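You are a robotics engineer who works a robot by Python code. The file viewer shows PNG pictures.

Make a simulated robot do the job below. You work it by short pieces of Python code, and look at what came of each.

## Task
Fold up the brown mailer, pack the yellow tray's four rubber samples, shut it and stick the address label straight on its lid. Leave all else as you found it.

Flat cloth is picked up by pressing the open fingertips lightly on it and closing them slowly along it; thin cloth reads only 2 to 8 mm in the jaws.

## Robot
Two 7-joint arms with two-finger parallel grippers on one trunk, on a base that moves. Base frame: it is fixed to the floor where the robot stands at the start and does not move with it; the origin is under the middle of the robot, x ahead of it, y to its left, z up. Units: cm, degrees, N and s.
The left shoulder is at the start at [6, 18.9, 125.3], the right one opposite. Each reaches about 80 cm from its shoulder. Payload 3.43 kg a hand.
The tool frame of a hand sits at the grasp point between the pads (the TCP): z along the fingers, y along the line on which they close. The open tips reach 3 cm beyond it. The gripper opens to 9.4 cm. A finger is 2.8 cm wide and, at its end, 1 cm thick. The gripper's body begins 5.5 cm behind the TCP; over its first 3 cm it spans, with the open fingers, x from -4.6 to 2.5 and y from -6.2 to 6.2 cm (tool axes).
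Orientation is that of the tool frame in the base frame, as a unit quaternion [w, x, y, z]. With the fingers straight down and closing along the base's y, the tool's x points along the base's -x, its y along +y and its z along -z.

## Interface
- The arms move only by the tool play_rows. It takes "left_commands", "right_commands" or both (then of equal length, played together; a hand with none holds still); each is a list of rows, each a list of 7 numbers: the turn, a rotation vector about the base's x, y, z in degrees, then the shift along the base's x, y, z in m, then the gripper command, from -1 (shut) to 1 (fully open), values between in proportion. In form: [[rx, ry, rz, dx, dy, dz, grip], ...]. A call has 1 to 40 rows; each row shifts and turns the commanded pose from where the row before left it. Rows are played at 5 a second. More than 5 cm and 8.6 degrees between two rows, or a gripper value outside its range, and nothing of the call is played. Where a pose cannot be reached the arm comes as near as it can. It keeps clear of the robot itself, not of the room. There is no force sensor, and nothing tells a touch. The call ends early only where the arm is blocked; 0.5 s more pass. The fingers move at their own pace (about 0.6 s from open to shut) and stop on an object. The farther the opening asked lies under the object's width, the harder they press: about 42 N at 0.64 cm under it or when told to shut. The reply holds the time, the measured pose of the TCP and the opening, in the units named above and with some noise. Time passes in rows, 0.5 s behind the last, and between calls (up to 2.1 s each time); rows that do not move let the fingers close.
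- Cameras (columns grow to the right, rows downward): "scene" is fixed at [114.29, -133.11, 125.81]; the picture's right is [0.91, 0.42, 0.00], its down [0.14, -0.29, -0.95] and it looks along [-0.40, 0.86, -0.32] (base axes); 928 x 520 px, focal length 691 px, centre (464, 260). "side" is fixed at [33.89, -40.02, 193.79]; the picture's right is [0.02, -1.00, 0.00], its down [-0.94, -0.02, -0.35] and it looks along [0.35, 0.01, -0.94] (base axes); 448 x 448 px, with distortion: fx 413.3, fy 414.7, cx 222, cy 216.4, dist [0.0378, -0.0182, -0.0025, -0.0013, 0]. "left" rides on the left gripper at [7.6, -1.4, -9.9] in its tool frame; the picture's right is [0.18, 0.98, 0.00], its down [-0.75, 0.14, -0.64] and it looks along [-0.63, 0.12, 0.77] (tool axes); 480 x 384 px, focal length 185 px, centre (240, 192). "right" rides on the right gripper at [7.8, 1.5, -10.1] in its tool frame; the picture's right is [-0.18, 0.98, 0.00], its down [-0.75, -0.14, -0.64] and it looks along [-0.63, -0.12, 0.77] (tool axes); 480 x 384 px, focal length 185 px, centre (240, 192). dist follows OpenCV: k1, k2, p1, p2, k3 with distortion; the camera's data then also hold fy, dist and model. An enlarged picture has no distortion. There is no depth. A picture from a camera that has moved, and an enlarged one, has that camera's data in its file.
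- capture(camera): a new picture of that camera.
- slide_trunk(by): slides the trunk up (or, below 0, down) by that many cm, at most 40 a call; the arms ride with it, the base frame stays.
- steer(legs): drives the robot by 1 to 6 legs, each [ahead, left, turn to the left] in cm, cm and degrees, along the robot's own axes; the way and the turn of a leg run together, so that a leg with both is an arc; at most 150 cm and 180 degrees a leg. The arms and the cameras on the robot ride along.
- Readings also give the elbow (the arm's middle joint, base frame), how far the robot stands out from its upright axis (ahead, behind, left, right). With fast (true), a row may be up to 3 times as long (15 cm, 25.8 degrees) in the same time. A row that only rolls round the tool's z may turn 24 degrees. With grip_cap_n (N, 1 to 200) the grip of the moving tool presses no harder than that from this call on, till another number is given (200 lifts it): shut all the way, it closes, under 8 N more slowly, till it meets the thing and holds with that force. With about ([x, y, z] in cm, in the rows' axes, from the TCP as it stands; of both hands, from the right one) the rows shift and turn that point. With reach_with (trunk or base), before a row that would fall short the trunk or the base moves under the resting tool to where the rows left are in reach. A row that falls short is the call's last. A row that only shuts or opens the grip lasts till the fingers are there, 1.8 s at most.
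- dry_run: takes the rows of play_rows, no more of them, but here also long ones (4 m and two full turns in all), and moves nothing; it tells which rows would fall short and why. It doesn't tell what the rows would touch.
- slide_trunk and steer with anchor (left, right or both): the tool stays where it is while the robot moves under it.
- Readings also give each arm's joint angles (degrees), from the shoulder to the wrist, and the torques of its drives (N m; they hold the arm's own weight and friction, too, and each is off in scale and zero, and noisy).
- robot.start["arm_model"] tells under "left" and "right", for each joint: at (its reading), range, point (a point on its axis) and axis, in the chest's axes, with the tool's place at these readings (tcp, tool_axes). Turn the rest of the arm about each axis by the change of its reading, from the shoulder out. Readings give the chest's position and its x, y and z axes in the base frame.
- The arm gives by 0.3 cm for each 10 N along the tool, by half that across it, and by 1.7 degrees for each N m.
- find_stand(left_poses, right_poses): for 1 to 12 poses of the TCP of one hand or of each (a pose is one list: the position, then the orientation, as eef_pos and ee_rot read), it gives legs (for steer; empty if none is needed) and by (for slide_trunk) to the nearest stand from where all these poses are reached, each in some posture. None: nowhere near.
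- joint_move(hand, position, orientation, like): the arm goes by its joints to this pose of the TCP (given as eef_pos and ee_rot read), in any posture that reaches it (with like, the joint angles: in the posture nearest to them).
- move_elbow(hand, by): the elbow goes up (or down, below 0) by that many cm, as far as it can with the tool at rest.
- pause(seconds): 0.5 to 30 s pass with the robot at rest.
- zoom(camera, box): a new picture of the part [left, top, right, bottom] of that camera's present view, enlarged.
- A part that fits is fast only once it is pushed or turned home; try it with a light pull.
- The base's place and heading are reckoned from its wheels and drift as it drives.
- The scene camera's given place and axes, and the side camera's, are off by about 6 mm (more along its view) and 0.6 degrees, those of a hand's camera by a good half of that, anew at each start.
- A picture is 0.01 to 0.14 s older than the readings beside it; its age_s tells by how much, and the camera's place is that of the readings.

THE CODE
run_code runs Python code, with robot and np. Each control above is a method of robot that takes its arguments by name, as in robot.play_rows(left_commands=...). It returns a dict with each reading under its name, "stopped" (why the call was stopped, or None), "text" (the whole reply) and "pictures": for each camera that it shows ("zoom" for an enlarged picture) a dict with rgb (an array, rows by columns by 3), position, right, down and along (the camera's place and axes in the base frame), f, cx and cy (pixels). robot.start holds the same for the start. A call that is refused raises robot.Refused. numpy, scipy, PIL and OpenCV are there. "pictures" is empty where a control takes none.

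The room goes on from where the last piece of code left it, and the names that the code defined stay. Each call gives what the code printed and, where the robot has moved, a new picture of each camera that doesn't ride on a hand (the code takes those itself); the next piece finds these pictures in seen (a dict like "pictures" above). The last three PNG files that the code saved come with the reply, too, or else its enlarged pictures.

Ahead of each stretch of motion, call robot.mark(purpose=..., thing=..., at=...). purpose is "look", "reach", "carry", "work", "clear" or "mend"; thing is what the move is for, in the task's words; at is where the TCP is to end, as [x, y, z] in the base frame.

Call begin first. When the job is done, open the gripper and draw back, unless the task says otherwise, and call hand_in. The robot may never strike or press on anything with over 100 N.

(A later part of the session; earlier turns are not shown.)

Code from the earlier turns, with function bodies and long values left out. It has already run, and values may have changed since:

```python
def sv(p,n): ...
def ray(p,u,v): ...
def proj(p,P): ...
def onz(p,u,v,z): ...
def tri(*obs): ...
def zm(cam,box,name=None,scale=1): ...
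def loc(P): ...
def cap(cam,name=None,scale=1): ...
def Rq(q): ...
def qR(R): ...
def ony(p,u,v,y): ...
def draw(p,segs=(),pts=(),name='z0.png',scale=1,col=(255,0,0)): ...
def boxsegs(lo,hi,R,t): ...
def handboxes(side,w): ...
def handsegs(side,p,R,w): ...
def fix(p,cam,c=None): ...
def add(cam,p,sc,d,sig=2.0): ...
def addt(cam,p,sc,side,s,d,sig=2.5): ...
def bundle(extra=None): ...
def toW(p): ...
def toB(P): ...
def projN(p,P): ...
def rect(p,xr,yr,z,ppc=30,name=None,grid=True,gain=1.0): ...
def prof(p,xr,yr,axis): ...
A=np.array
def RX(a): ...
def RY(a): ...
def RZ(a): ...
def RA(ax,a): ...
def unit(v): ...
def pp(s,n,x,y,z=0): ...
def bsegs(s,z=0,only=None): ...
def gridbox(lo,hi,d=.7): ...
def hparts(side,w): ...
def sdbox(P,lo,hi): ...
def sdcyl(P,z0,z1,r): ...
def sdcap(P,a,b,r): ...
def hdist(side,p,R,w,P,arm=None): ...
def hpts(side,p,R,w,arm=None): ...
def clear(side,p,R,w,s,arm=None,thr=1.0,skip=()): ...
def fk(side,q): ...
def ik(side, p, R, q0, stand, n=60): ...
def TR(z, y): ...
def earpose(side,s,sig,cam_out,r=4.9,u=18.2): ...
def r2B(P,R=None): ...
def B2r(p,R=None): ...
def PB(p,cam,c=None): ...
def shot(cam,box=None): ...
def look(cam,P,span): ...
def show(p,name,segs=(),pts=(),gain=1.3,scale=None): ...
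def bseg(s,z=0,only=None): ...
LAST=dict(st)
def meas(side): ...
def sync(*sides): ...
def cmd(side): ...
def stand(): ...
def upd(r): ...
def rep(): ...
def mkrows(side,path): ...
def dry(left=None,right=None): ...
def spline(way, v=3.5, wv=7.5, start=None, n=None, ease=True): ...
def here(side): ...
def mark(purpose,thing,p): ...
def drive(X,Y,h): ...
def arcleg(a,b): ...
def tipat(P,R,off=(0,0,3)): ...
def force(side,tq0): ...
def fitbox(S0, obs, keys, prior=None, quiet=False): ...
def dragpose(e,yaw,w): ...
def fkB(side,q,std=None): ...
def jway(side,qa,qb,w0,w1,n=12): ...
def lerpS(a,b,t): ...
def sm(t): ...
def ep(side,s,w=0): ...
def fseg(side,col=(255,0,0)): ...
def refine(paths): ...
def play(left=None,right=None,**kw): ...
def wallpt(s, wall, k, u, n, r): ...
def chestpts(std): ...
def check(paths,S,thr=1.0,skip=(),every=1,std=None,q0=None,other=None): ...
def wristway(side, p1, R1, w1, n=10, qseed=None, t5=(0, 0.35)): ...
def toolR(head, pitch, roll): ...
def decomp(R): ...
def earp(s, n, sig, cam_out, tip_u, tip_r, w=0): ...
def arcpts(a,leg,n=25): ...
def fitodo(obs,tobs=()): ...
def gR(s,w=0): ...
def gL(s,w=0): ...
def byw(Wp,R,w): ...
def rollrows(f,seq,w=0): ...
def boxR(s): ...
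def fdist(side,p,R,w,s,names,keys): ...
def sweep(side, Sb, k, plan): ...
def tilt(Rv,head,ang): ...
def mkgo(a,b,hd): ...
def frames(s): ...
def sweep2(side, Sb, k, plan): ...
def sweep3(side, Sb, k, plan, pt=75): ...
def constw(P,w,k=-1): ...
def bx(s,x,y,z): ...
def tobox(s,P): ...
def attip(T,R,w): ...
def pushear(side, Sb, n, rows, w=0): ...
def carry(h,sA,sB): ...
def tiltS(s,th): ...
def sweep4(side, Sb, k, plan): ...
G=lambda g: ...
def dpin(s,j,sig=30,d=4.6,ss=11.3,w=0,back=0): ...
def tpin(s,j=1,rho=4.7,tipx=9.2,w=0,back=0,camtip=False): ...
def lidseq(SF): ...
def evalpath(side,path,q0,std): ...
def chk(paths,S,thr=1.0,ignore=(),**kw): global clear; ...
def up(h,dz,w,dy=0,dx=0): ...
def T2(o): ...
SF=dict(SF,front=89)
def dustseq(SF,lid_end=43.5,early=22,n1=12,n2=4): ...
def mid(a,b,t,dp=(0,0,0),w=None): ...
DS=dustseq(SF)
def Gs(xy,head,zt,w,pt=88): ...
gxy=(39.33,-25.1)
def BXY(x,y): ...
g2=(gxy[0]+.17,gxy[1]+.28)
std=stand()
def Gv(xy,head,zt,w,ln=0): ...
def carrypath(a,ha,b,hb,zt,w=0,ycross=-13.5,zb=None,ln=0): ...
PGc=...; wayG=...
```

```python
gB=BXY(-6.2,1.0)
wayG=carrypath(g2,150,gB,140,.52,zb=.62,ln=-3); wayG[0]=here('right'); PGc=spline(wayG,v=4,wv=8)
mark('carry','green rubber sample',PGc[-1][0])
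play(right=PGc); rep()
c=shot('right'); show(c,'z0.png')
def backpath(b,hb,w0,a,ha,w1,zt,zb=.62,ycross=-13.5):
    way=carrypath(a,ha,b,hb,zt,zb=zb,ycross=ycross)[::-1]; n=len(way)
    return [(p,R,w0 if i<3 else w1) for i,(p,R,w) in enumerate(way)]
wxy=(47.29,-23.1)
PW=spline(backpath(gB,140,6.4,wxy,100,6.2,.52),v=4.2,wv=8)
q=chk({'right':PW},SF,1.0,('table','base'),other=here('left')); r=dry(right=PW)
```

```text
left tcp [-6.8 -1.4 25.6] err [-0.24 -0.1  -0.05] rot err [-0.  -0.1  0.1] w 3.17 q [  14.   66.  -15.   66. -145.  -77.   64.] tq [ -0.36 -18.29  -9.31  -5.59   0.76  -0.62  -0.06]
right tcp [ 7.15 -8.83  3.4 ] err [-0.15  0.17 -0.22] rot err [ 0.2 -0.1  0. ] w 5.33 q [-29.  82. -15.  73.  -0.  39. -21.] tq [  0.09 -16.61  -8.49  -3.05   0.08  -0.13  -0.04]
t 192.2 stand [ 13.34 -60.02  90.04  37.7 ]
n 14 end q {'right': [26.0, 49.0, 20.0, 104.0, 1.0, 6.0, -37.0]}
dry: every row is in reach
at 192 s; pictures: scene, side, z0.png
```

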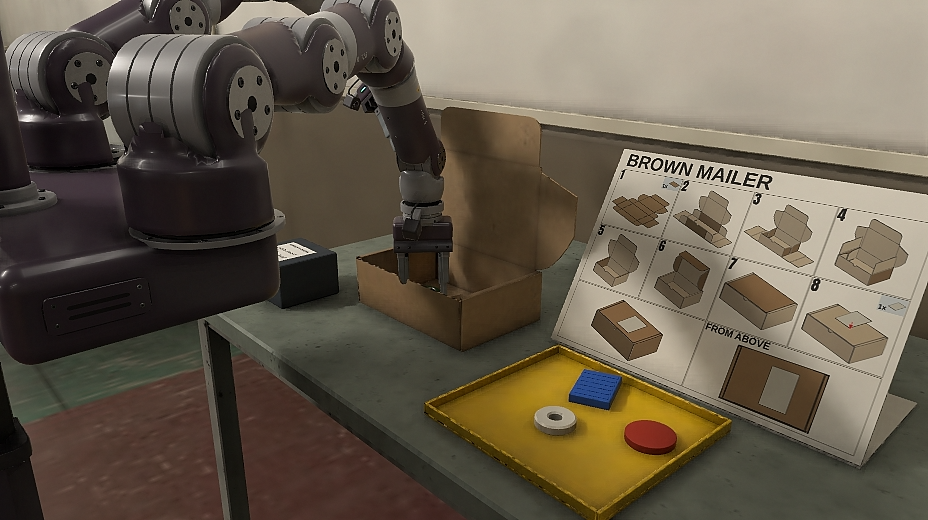

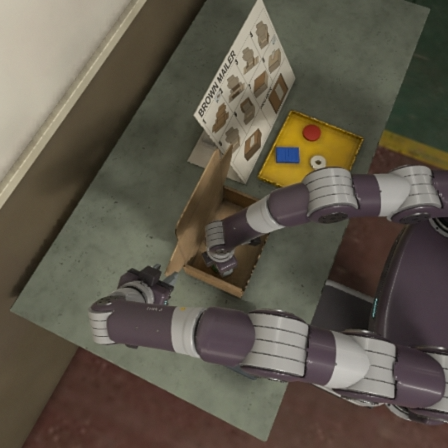

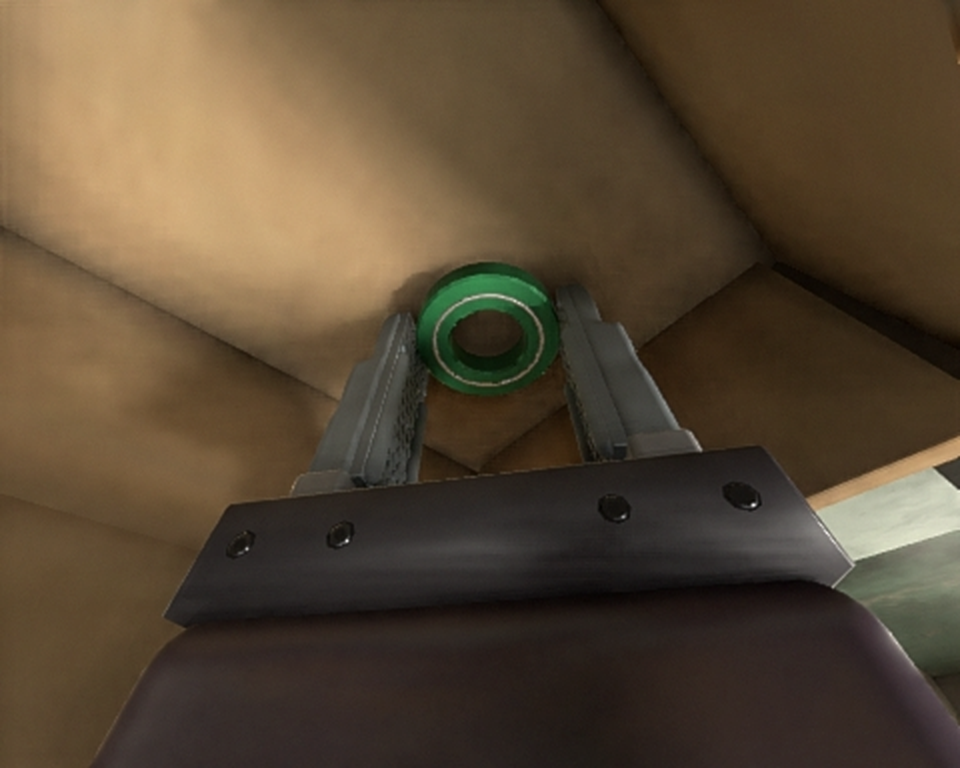

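```python
h=here('right')
mark('clear','green rubber sample',h[0]); play(right=[(h[0],h[1],6.4)])
mark('reach','white rubber sample',PW[-1][0])
play(right=PW); rep()
c=shot('right',[160,80,330,216]); show(c,'z0.png')
a=look('side',A([13.5,-9,3.]),34); show(a,'z1.png',gain=1.5)
```

```text
left tcp [-6.7  -1.33 25.71] err [-0.14 -0.04  0.06] rot err [0. 0. 0.] w 3.17 q [  14.   66.  -15.   66. -145.  -77.   64.] tq [ -0.77 -18.29  -8.88  -5.35   0.71  -0.51  -0.13]
right tcp [ 47.37 -23.03   3.75] err [0.08 0.07 0.23] rot err [0.1 0.1 0.1] w 6.17 q [ 26.  57.   3. 115.   2.   4. -38.] tq [ -0.35 -12.77  -6.54  -1.16   0.03   0.01   0.03]
t 197.3 stand [ 13.58 -60.06  90.04  37.71]
at 197 s; pictures: scene, side, z0.png, z1.png
```

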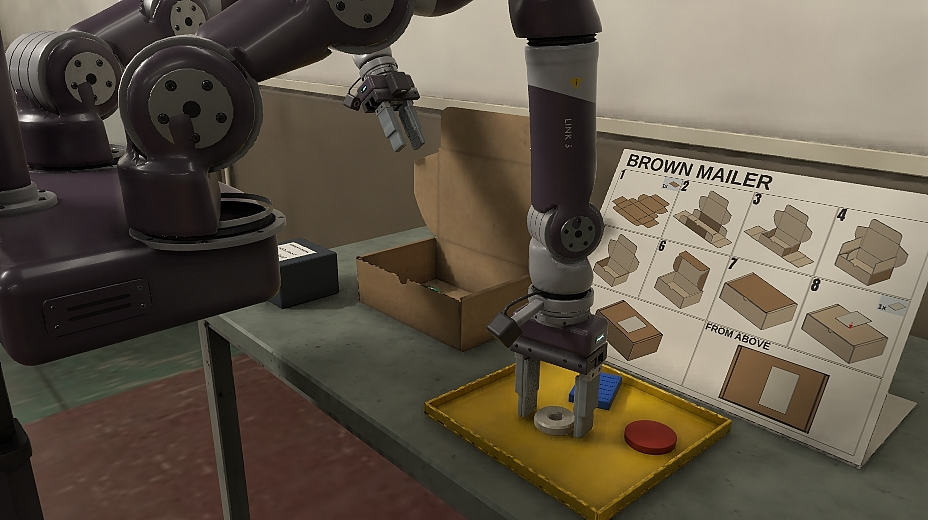

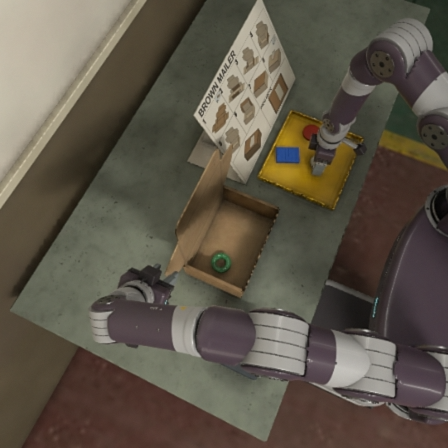

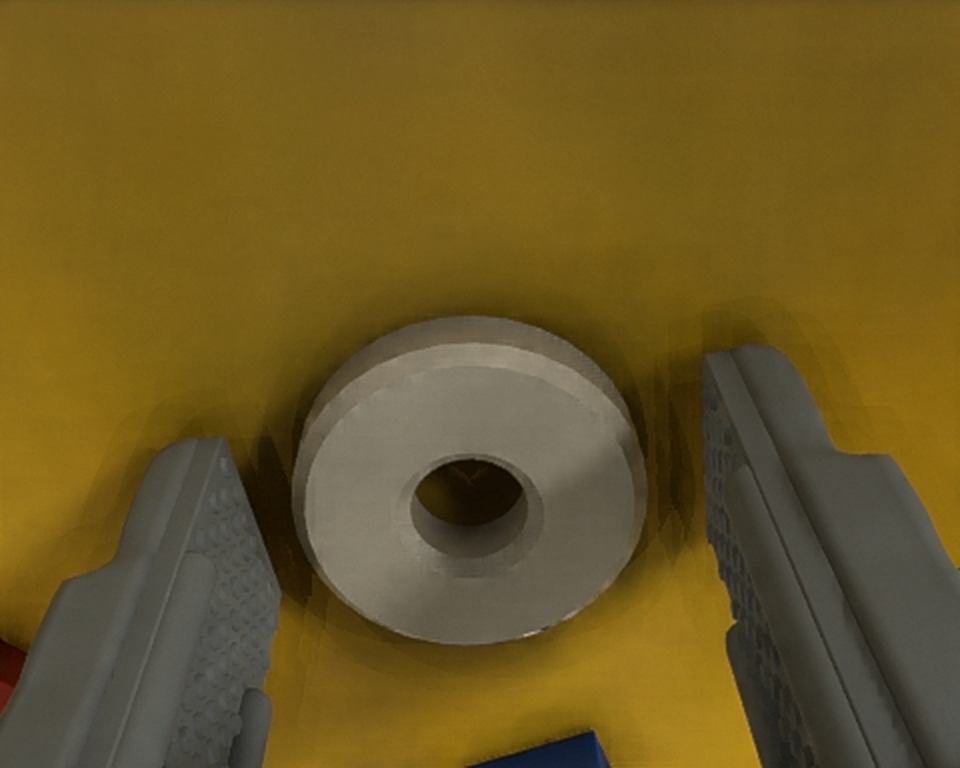

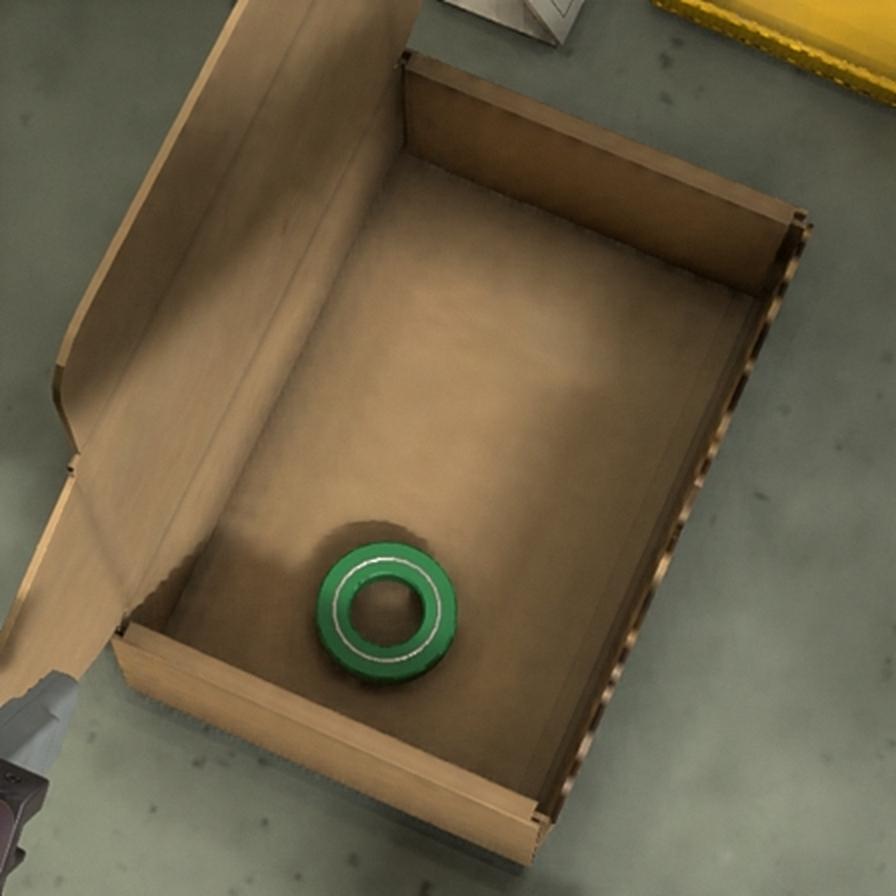

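```python
play(right=[Gv(wxy,100,.35,4.6),Gv(wxy,100,.35,0)]); rep()
assert 4.3<LAST['right_gripper_width']<5.1
wB=BXY(-3.2,-4.0); P=spline(carrypath(wxy,100,wB,100,.35,zb=.72,ycross=-14),v=4.2,wv=8)
q=chk({'right':P},SF,.8,('table','base'),other=here('left'))
mark('carry','white rubber sample',P[-1][0]); play(right=P); rep()
c=shot('right'); show(c,'z0.png')
bxy=(46.15,-13.78)
PB2=spline(backpath(wB,100,5.8,bxy,112,6.5,.4,zb=.72,ycross=-14),v=4.2,wv=8)
q=chk({'right':PB2},SF,1.0,('table','base'),other=here('left')); r=dry(right=PB2)
```

```text
left tcp [-6.68 -1.34 25.72] err [-0.12 -0.04  0.07] rot err [0. 0. 0.] w 3.17 q [  14.   66.  -15.   66. -145.  -77.   64.] tq [ -1.21 -17.53  -8.91  -5.7    0.68  -0.64   0.01]
right tcp [ 47.31 -23.08   3.47] err [0.02 0.02 0.12] rot err [ 0.2 -0.1 -0. ] w 4.59 q [ 26.  58.   3. 115.  -1.   4. -34.] tq [ -0.71 -11.87  -5.64  -0.71  -0.06  -0.04   0.06]
t 199.1 stand [ 13.59 -60.09  90.04  37.71]
n 13 end q {'right': [-29.0, 65.0, 4.0, 84.0, 0.0, 27.0, 18.0]}
left tcp [-6.75 -1.29 25.54] err [-0.19  0.01 -0.11] rot err [-0.1 -0.2 -0. ] w 3.17 q [  14.   66.  -15.   66. -145.  -77.   64.] tq [ -0.9  -18.1   -9.18  -4.99   0.75  -0.56  -0.11]
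right tcp [ 10.34 -14.04   3.82] err [ 0.04 -0.04  0.1 ] rot err [ 0.1 -0.2 -0. ] w 4.59 q [-29.  67.  -1.  88.  -0.  26.  19.] tq [  0.25 -16.01  -8.38  -2.61  -0.07  -0.1   -0.01]
t 202.9 stand [ 13.32 -60.    90.04  37.61]
n 13 end q {'right': [19.0, 61.0, 9.0, 90.0, 0.0, 21.0, -42.0]}
dry: every row is in reach
at 203 s; pictures: scene, side, z0.png
```

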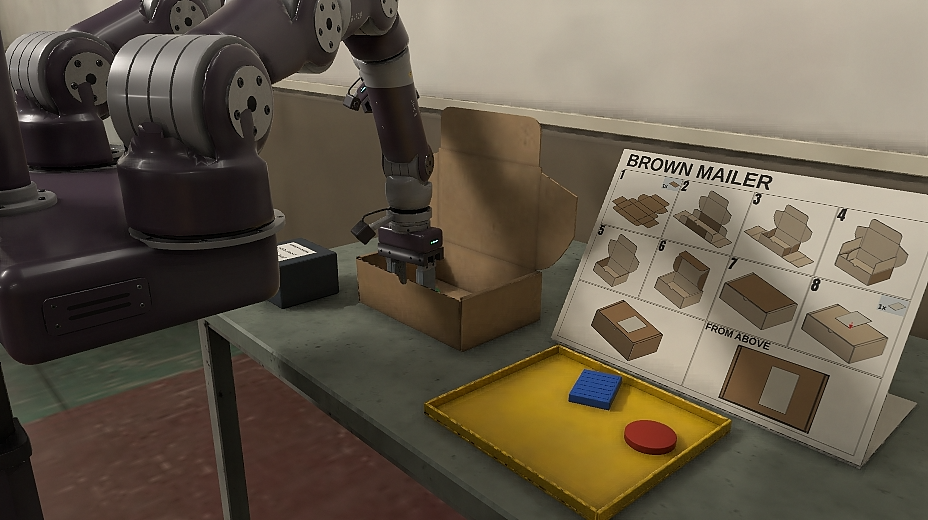

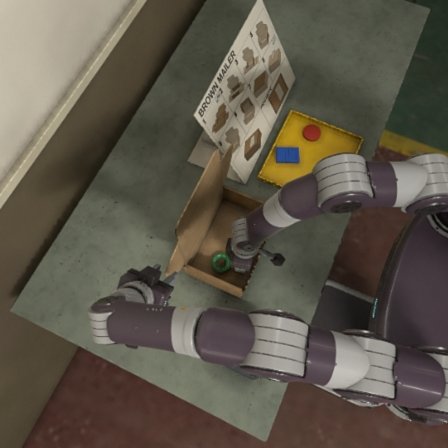

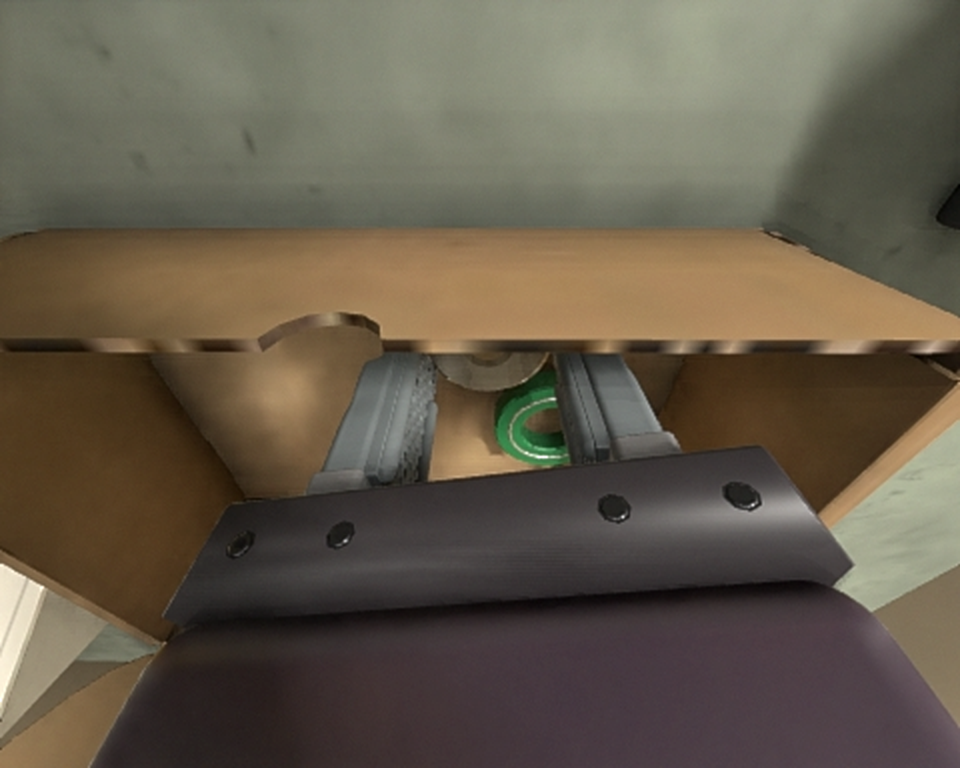

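```python
h=here('right'); lo=h[0]+A([0,0,-.28])
mark('carry','white rubber sample',lo); play(right=[(lo,h[1],0),(lo,h[1],5.8),(lo,h[1],5.8)])
mark('reach','blue rubber sample',PB2[-1][0])
play(right=PB2); rep()
c=shot('right',[160,70,330,206]); show(c,'z0.png')
a=look('side',A([13.5,-9,3.]),34); show(a,'z1.png',gain=1.5)
```

```text
left tcp [-6.67 -1.33 25.58] err [-0.11 -0.03 -0.07] rot err [0. 0. 0.] w 3.17 q [  14.   66.  -15.   66. -145.  -77.   64.] tq [ -0.26 -18.53  -8.87  -5.23   0.84  -0.48  -0.11]
right tcp [ 46.23 -13.78   3.43] err [0.08 0.   0.03] rot err [ 0.   0.1 -0.1] w 6.39 q [ 19.  62.   6.  93.   0.  20. -41.] tq [ -0.22 -14.93  -7.98  -2.09  -0.09  -0.08   0.02]
t 207.3 stand [ 13.54 -59.96  90.04  37.71]
at 207 s; pictures: scene, side, z0.png, z1.png
```

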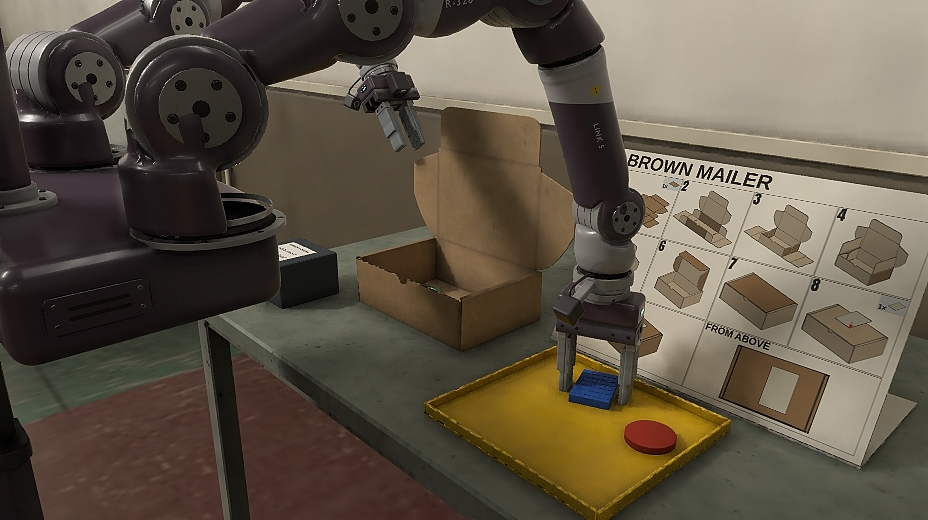

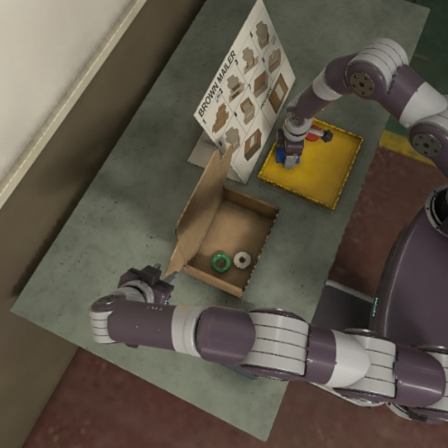

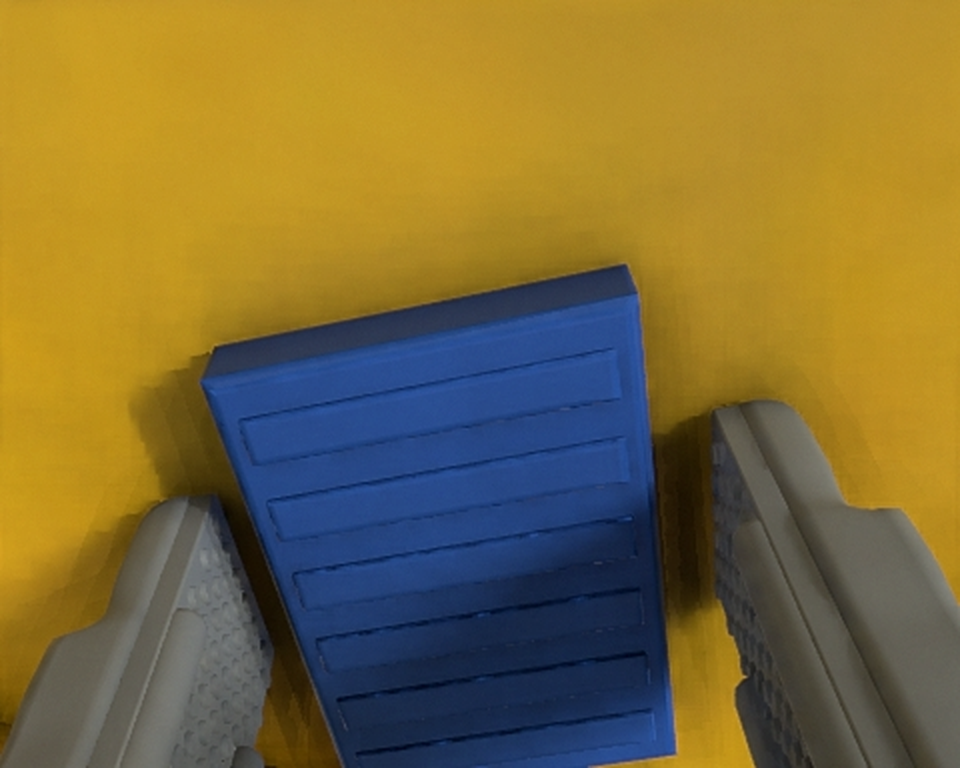

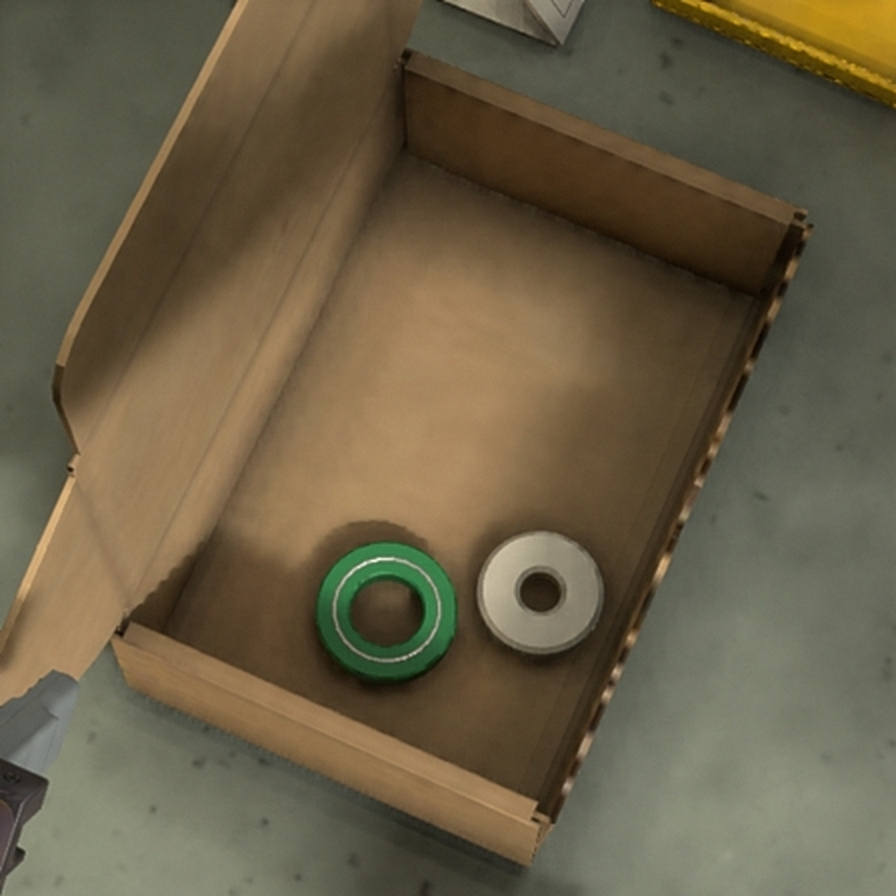

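```python
mark('reach','blue rubber sample',here('right')[0])
play(right=[Gv(bxy,112,.45,0)]); rep()
assert 4.5<LAST['right_gripper_width']<5.3
bB=BXY(1.4,2.1); P=spline(carrypath(bxy,112,bB,93,.45,zb=.58,ycross=-13.5),v=4.2,wv=8)
q=chk({'right':P},SF,.8,('table','base'),other=here('left'))
mark('carry','blue rubber sample',P[-1][0]); play(right=P); rep()
c=shot('right'); show(c,'z0.png')
rxy=(56.52,-17.95)
PR2=spline(backpath(bB,93,6.0,rxy,42,7.0,.36,zb=.58,ycross=-13.5),v=4.5,wv=8)
q=chk({'right':PR2},SF,1.0,('table','base'),other=here('left')); r=dry(right=PR2)
a=look('side',A([54,-18,1.]),22); Tq=PR2[-1]
show(a,'z1.png',pts=[Tq[0]+Tq[1]@A([xx,yy,3]) for xx in(-1.4,1.4) for yy in(-4.5,-3.5,3.5,4.5)])
```

```text
left tcp [-6.67 -1.33 25.58] err [-0.11 -0.03 -0.07] rot err [0. 0. 0.] w 3.17 q [  14.   66.  -15.   66. -145.  -77.   64.] tq [ -0.56 -18.08  -9.32  -5.63   0.66  -0.5   -0.13]
right tcp [ 45.97 -13.75   3.43] err [-0.18  0.03 -0.02] rot err [-0.1 -0.1 -0.2] w 4.94 q [ 19.  61.   6.  93.  -0.  20. -40.] tq [  0.5  -15.3   -7.67  -1.92  -0.13   0.    -0.05]
t 209.0 stand [ 13.54 -59.96  90.04  37.71]
n 12 end q {'right': [-21.0, 73.0, -2.0, 75.0, 0.0, 34.0, 17.0]}
left tcp [-6.82 -1.33 25.47] err [-0.26 -0.03 -0.18] rot err [-0.1 -0.2 -0. ] w 3.17 q [  14.   66.  -15.   66. -145.  -77.   64.] tq [ -0.54 -18.31  -9.63  -5.57   0.71  -0.62  -0.09]
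right tcp [14.8  -8.    3.54] err [-0.1  -0.1  -0.04] rot err [-0.  -0.3  0.3] w 4.94 q [-21.  70.   2.  73.  -0.  34.  18.] tq [  0.23 -16.95  -9.3   -3.41  -0.05  -0.08   0.03]
t 212.5 stand [ 13.4  -59.99  90.04  37.6 ]
n 14 end q {'right': [34.0, 62.0, 8.0, 88.0, 0.0, 23.0, 14.0]}
dry: every row is in reach
at 213 s; pictures: scene, side, z0.png, z1.png
```

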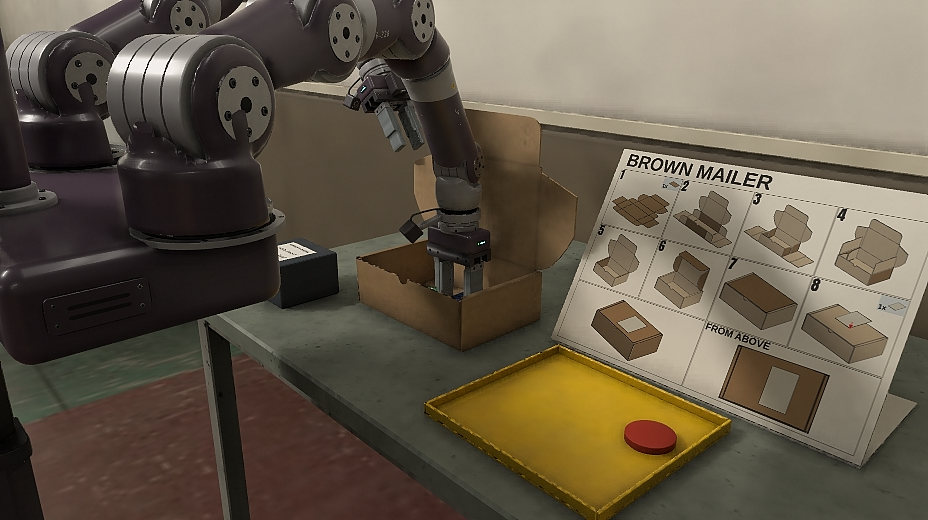

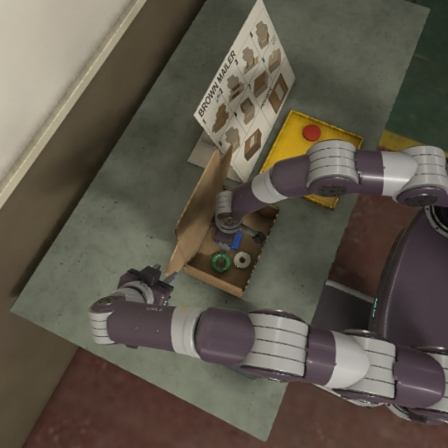

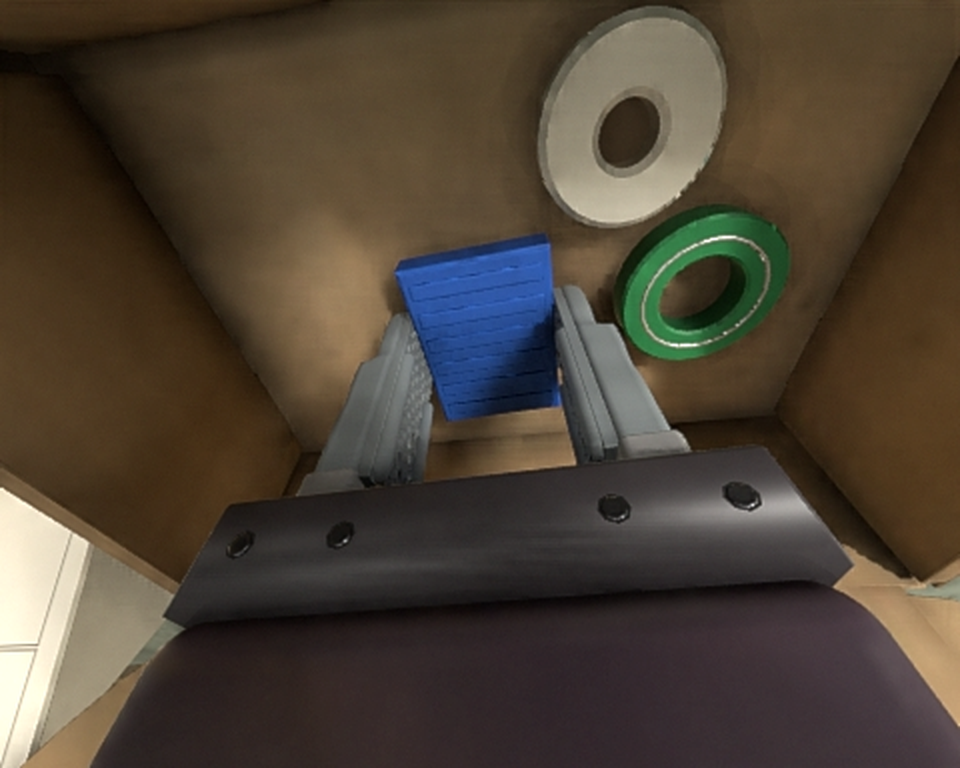

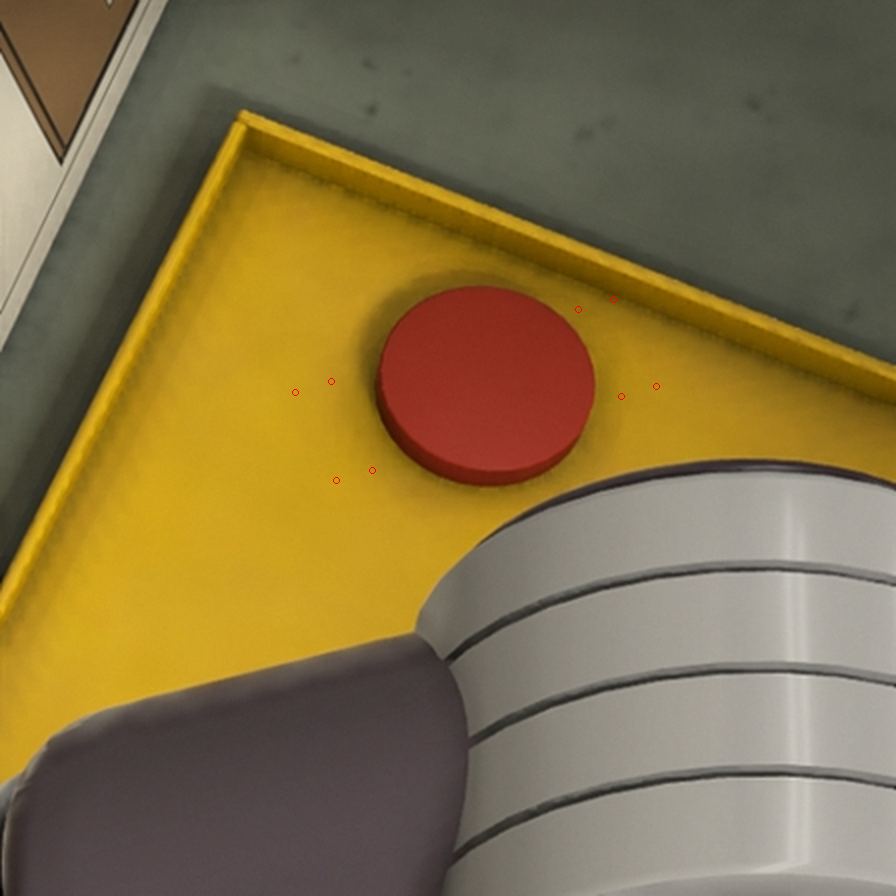

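```python
h=here('right')
mark('clear','blue rubber sample',h[0]); play(right=[(h[0],h[1],6.0)])
PR2=spline(backpath(bB,93,6.0,rxy,26,7.0,.38,zb=.58,ycross=-13.5),v=4.5,wv=8)
q=chk({'right':PR2},SF,1.0,('table','base'),other=here('left'))
mark('reach','red rubber sample',PR2[-1][0]); play(right=PR2); rep()
c=shot('right',[160,70,330,206]); show(c,'z0.png')
a=look('side',A([13.5,-9,3.]),34); show(a,'z1.png',gain=1.5)
d=look('scene',A([56,-18,1.]),20); show(d,'z2.png')
```

```text
n 14 end q {'right': [34.0, 62.0, 8.0, 88.0, 0.0, 23.0, 30.0]}
left tcp [-6.71 -1.24 25.76] err [-0.14  0.06  0.11] rot err [0. 0. 0.] w 3.17 q [  14.   66.  -15.   66. -145.  -77.   64.] tq [ -0.97 -18.56  -9.06  -5.28   0.75  -0.58  -0.14]
right tcp [ 56.7  -17.85   3.63] err [0.18 0.1  0.25] rot err [-0.   0.1 -0.1] w 7.05 q [34. 59. 12. 86.  0. 23. 30.] tq [  0.01 -14.67  -8.56  -2.63  -0.11  -0.03   0.03]
t 217.0 stand [ 13.59 -60.09  90.04  37.72]
at 217 s; pictures: scene, side, z0.png, z1.png, z2.png
```

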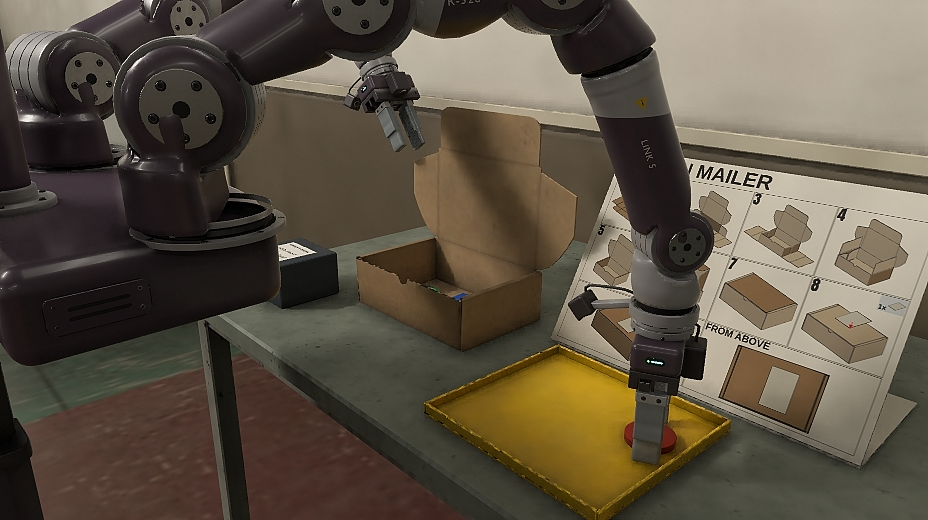

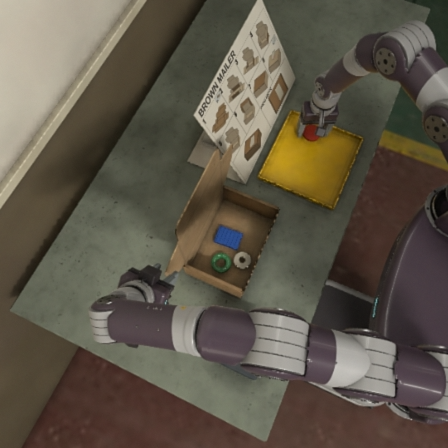

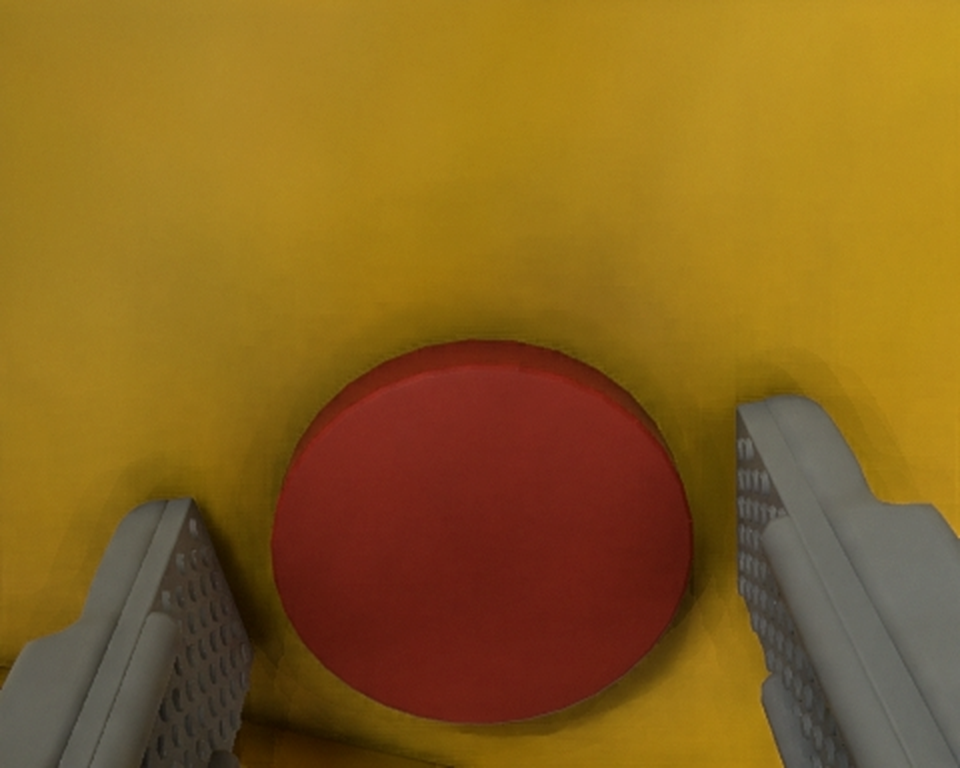

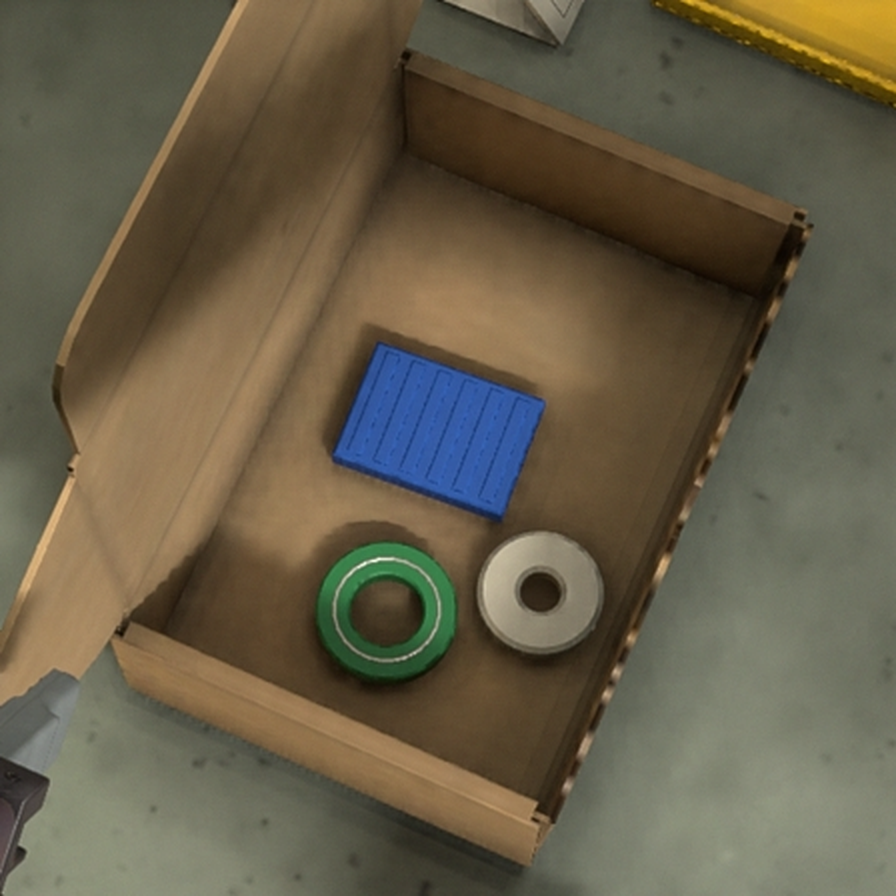

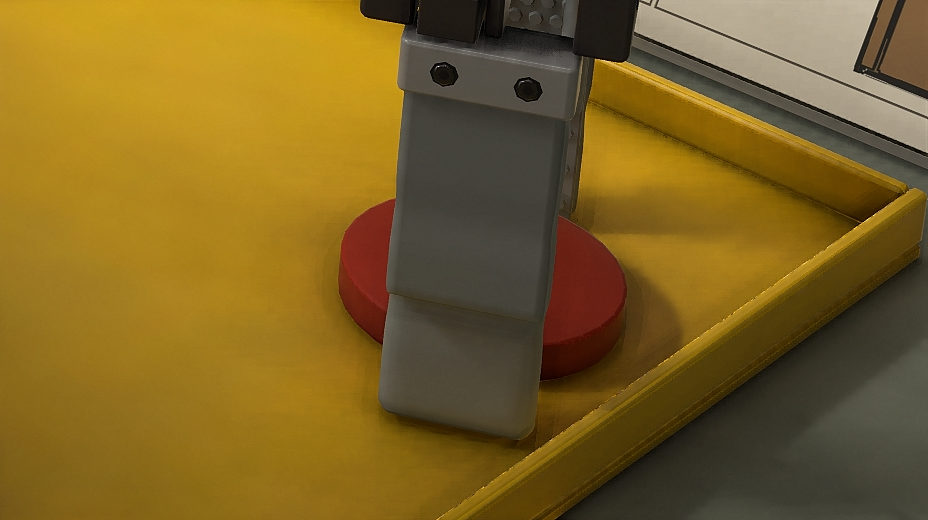

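```python
mark('reach','red rubber sample',here('right')[0])
play(right=[Gv(rxy,26,.27,5.5),Gv(rxy,26,.27,0)]); rep()
assert 5.0<LAST['right_gripper_width']<6.0
rB=BXY(6.3,-3.6); way=carrypath(rxy,26,rB,88,.27,zb=.56,ycross=-14)
way[3]=Gv((25.8,-14),68,10.8,0); way.insert(4,Gv(rB+A([1.3,-.1]),84,9.2,0))
P=spline(way,v=4.2,wv=8)
q=chk({'right':P},SF,.8,('table','base'),other=here('left'))
mark('carry','red rubber sample',P[-1][0]); play(right=P); rep()
c=shot('right'); show(c,'z0.png')
```

```text
left tcp [-6.74 -1.24 25.76] err [-0.18  0.06  0.11] rot err [0. 0. 0.] w 3.17 q [  14.   66.  -15.   66. -145.  -77.   64.] tq [ -0.71 -17.37  -9.01  -5.97   0.75  -0.6   -0.11]
right tcp [ 56.66 -17.86   3.28] err [0.14 0.09 0.01] rot err [-0.   0.1 -0.1] w 5.49 q [34. 60. 12. 86.  0. 23. 30.] tq [ -0.99 -13.64  -7.65  -2.36   0.07   0.01   0.05]
t 218.7 stand [ 13.56 -60.1   90.04  37.72]
n 14 end q {'right': [-17.0, 60.0, 9.0, 91.0, 0.0, 20.0, 19.0]}
left tcp [-6.83 -1.19 25.59] err [-0.27  0.1  -0.06] rot err [-0.1 -0.2 -0. ] w 3.17 q [  14.   66.  -15.   66. -145.  -77.   64.] tq [ -0.76 -18.01  -9.22  -5.8    0.69  -0.61  -0.14]
right tcp [ 19.93 -13.6    3.51] err [ 0.13  0.   -0.05] rot err [-0.1 -0.3 -0.3] w 5.49 q [-17.  56.  16.  87.  -1.  21.  20.] tq [  0.29 -15.04  -8.26  -2.18  -0.02  -0.03   0.  ]
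t 222.7 stand [ 13.31 -59.95  90.04  37.67]
at 223 s; pictures: scene, side, z0.png
```

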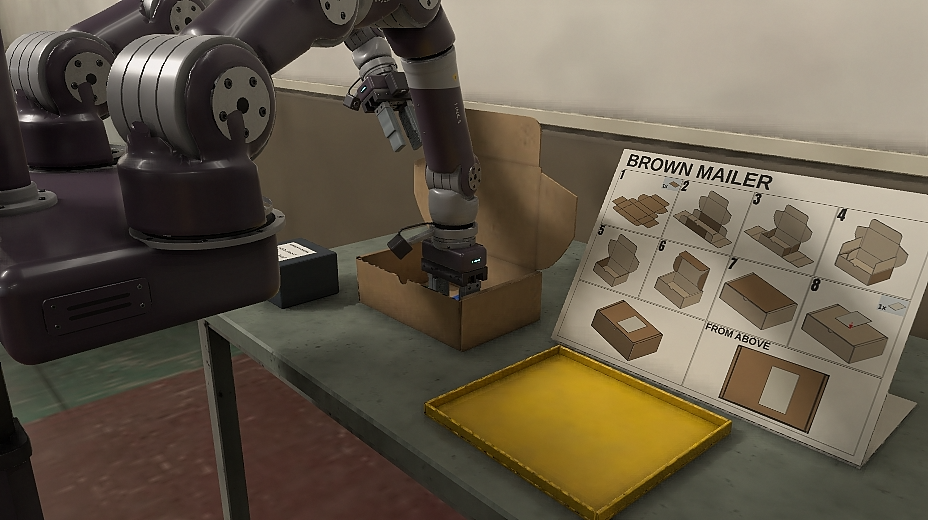

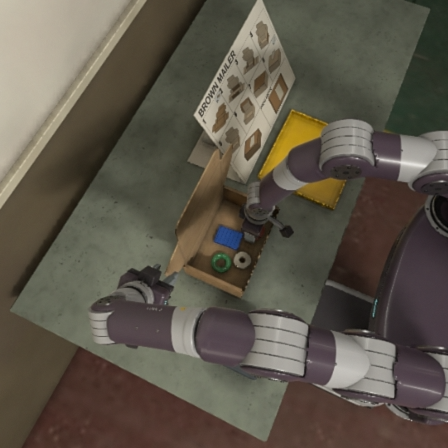

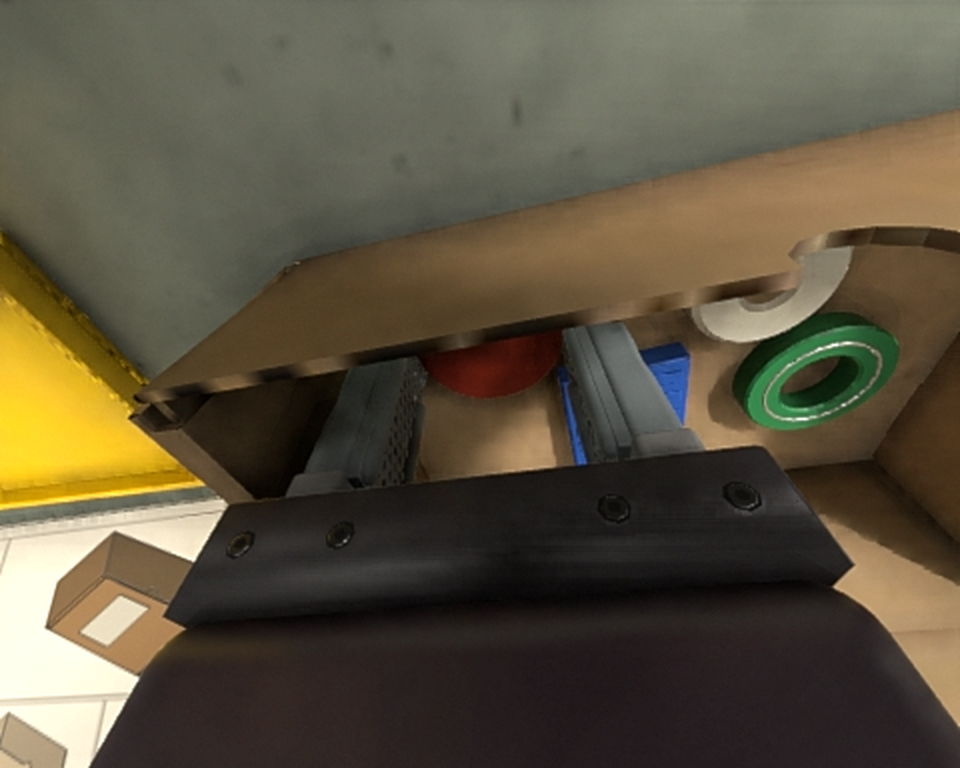

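```python
h=here('right'); lo=(h[0]+A([0,0,-.15]),h[1],6.4)
preR=dpin(SF,1,35,w=3.2,back=4.5)
way=[lo,Gv(rB,88,4,6.4),Gs(rB+A([.3,.5]),90,9.5,6.4,82),Gs((23,-11.5),98,14,4.5,60),Gs((28.5,-8),125,19.5,3.2,50),Gs((31.5,-4.2),158,22.8,3.2,52),preR]
TR_=spline(way,v=4,wv=8); print(len(TR_))
PRd=[dpin(SF,1,35,w=3.2)]+[dpin(s,1,35) for s in DS]
q=chk({'right':TR_},SF,1.0,('table','base'),other=here('left'))
r=dry(right=TR_+PRd)
```

```text
17
0 [('right', {'sR:g-': 0.7, 'iR:g-': 0.7})]
n 17 end q {'right': [14.0, 63.0, -6.0, 60.0, -146.0, -78.0, 64.0]}
dry: every row is in reach
at 223 s; pictures: scene, side
```

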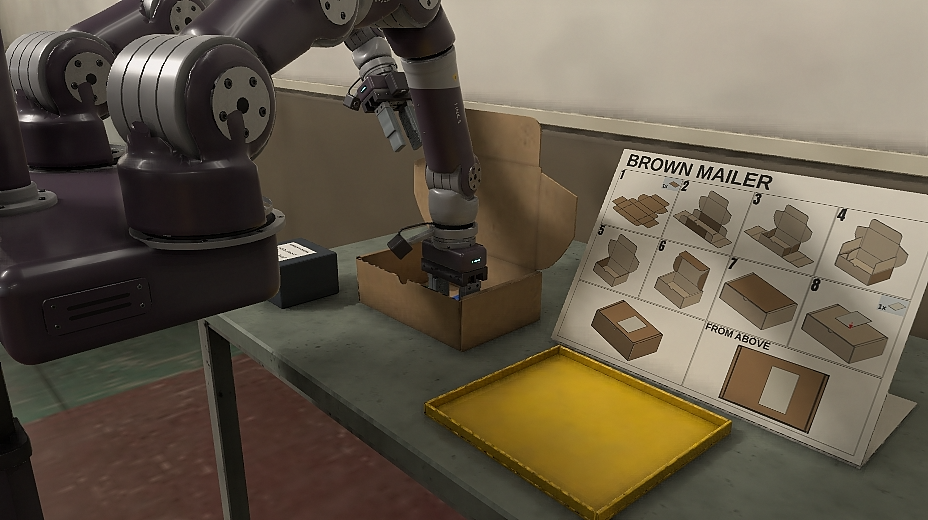

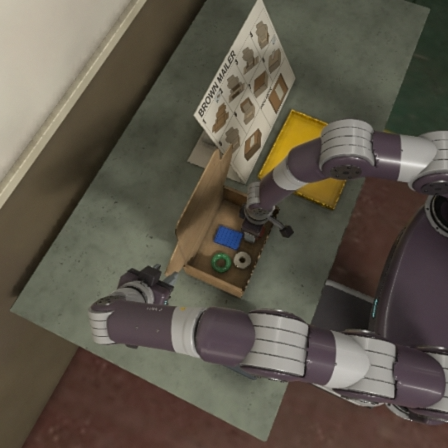

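```python
mark('clear','red rubber sample',lo[0]); play(right=[lo,lo])
mark('reach','right dust flap of the lid',preR[0]); play(right=TR_); rep()
a=look('side',A([13.5,-6,12.]),50); show(a,'z0.png',bseg(SF,only=['lid','tuck','dL','dR','front','sL','sR']),gain=1.4)
d=look('scene',A([13.5,-4,15.]),66); show(d,'z1.png',bseg(SF,only=['lid','tuck','dL','dR','front','oR']))
c=shot('right'); show(c,'z2.png',bseg(SF,only=['lid','tuck','dL','dR','front','oR']))
```

```text
left tcp [-6.77 -1.27 25.58] err [-0.2   0.02 -0.07] rot err [0. 0. 0.] w 3.17 q [  14.   66.  -15.   66. -145.  -77.   64.] tq [ -0.6  -18.46  -8.82  -5.08   0.69  -0.54  -0.18]
right tcp [33.91 -1.07 25.41] err [0.09 0.14 0.01] rot err [-0.  -0.  -0.2] w 3.25 q [  14.   51.   20.   41. -146.  -80.   67.] tq [  0.06 -16.72 -10.5   -4.25   0.65  -0.29  -0.02]
t 227.4 stand [ 13.49 -59.91  90.04  37.64]
at 227 s; pictures: scene, side, z0.png, z1.png, z2.png
```

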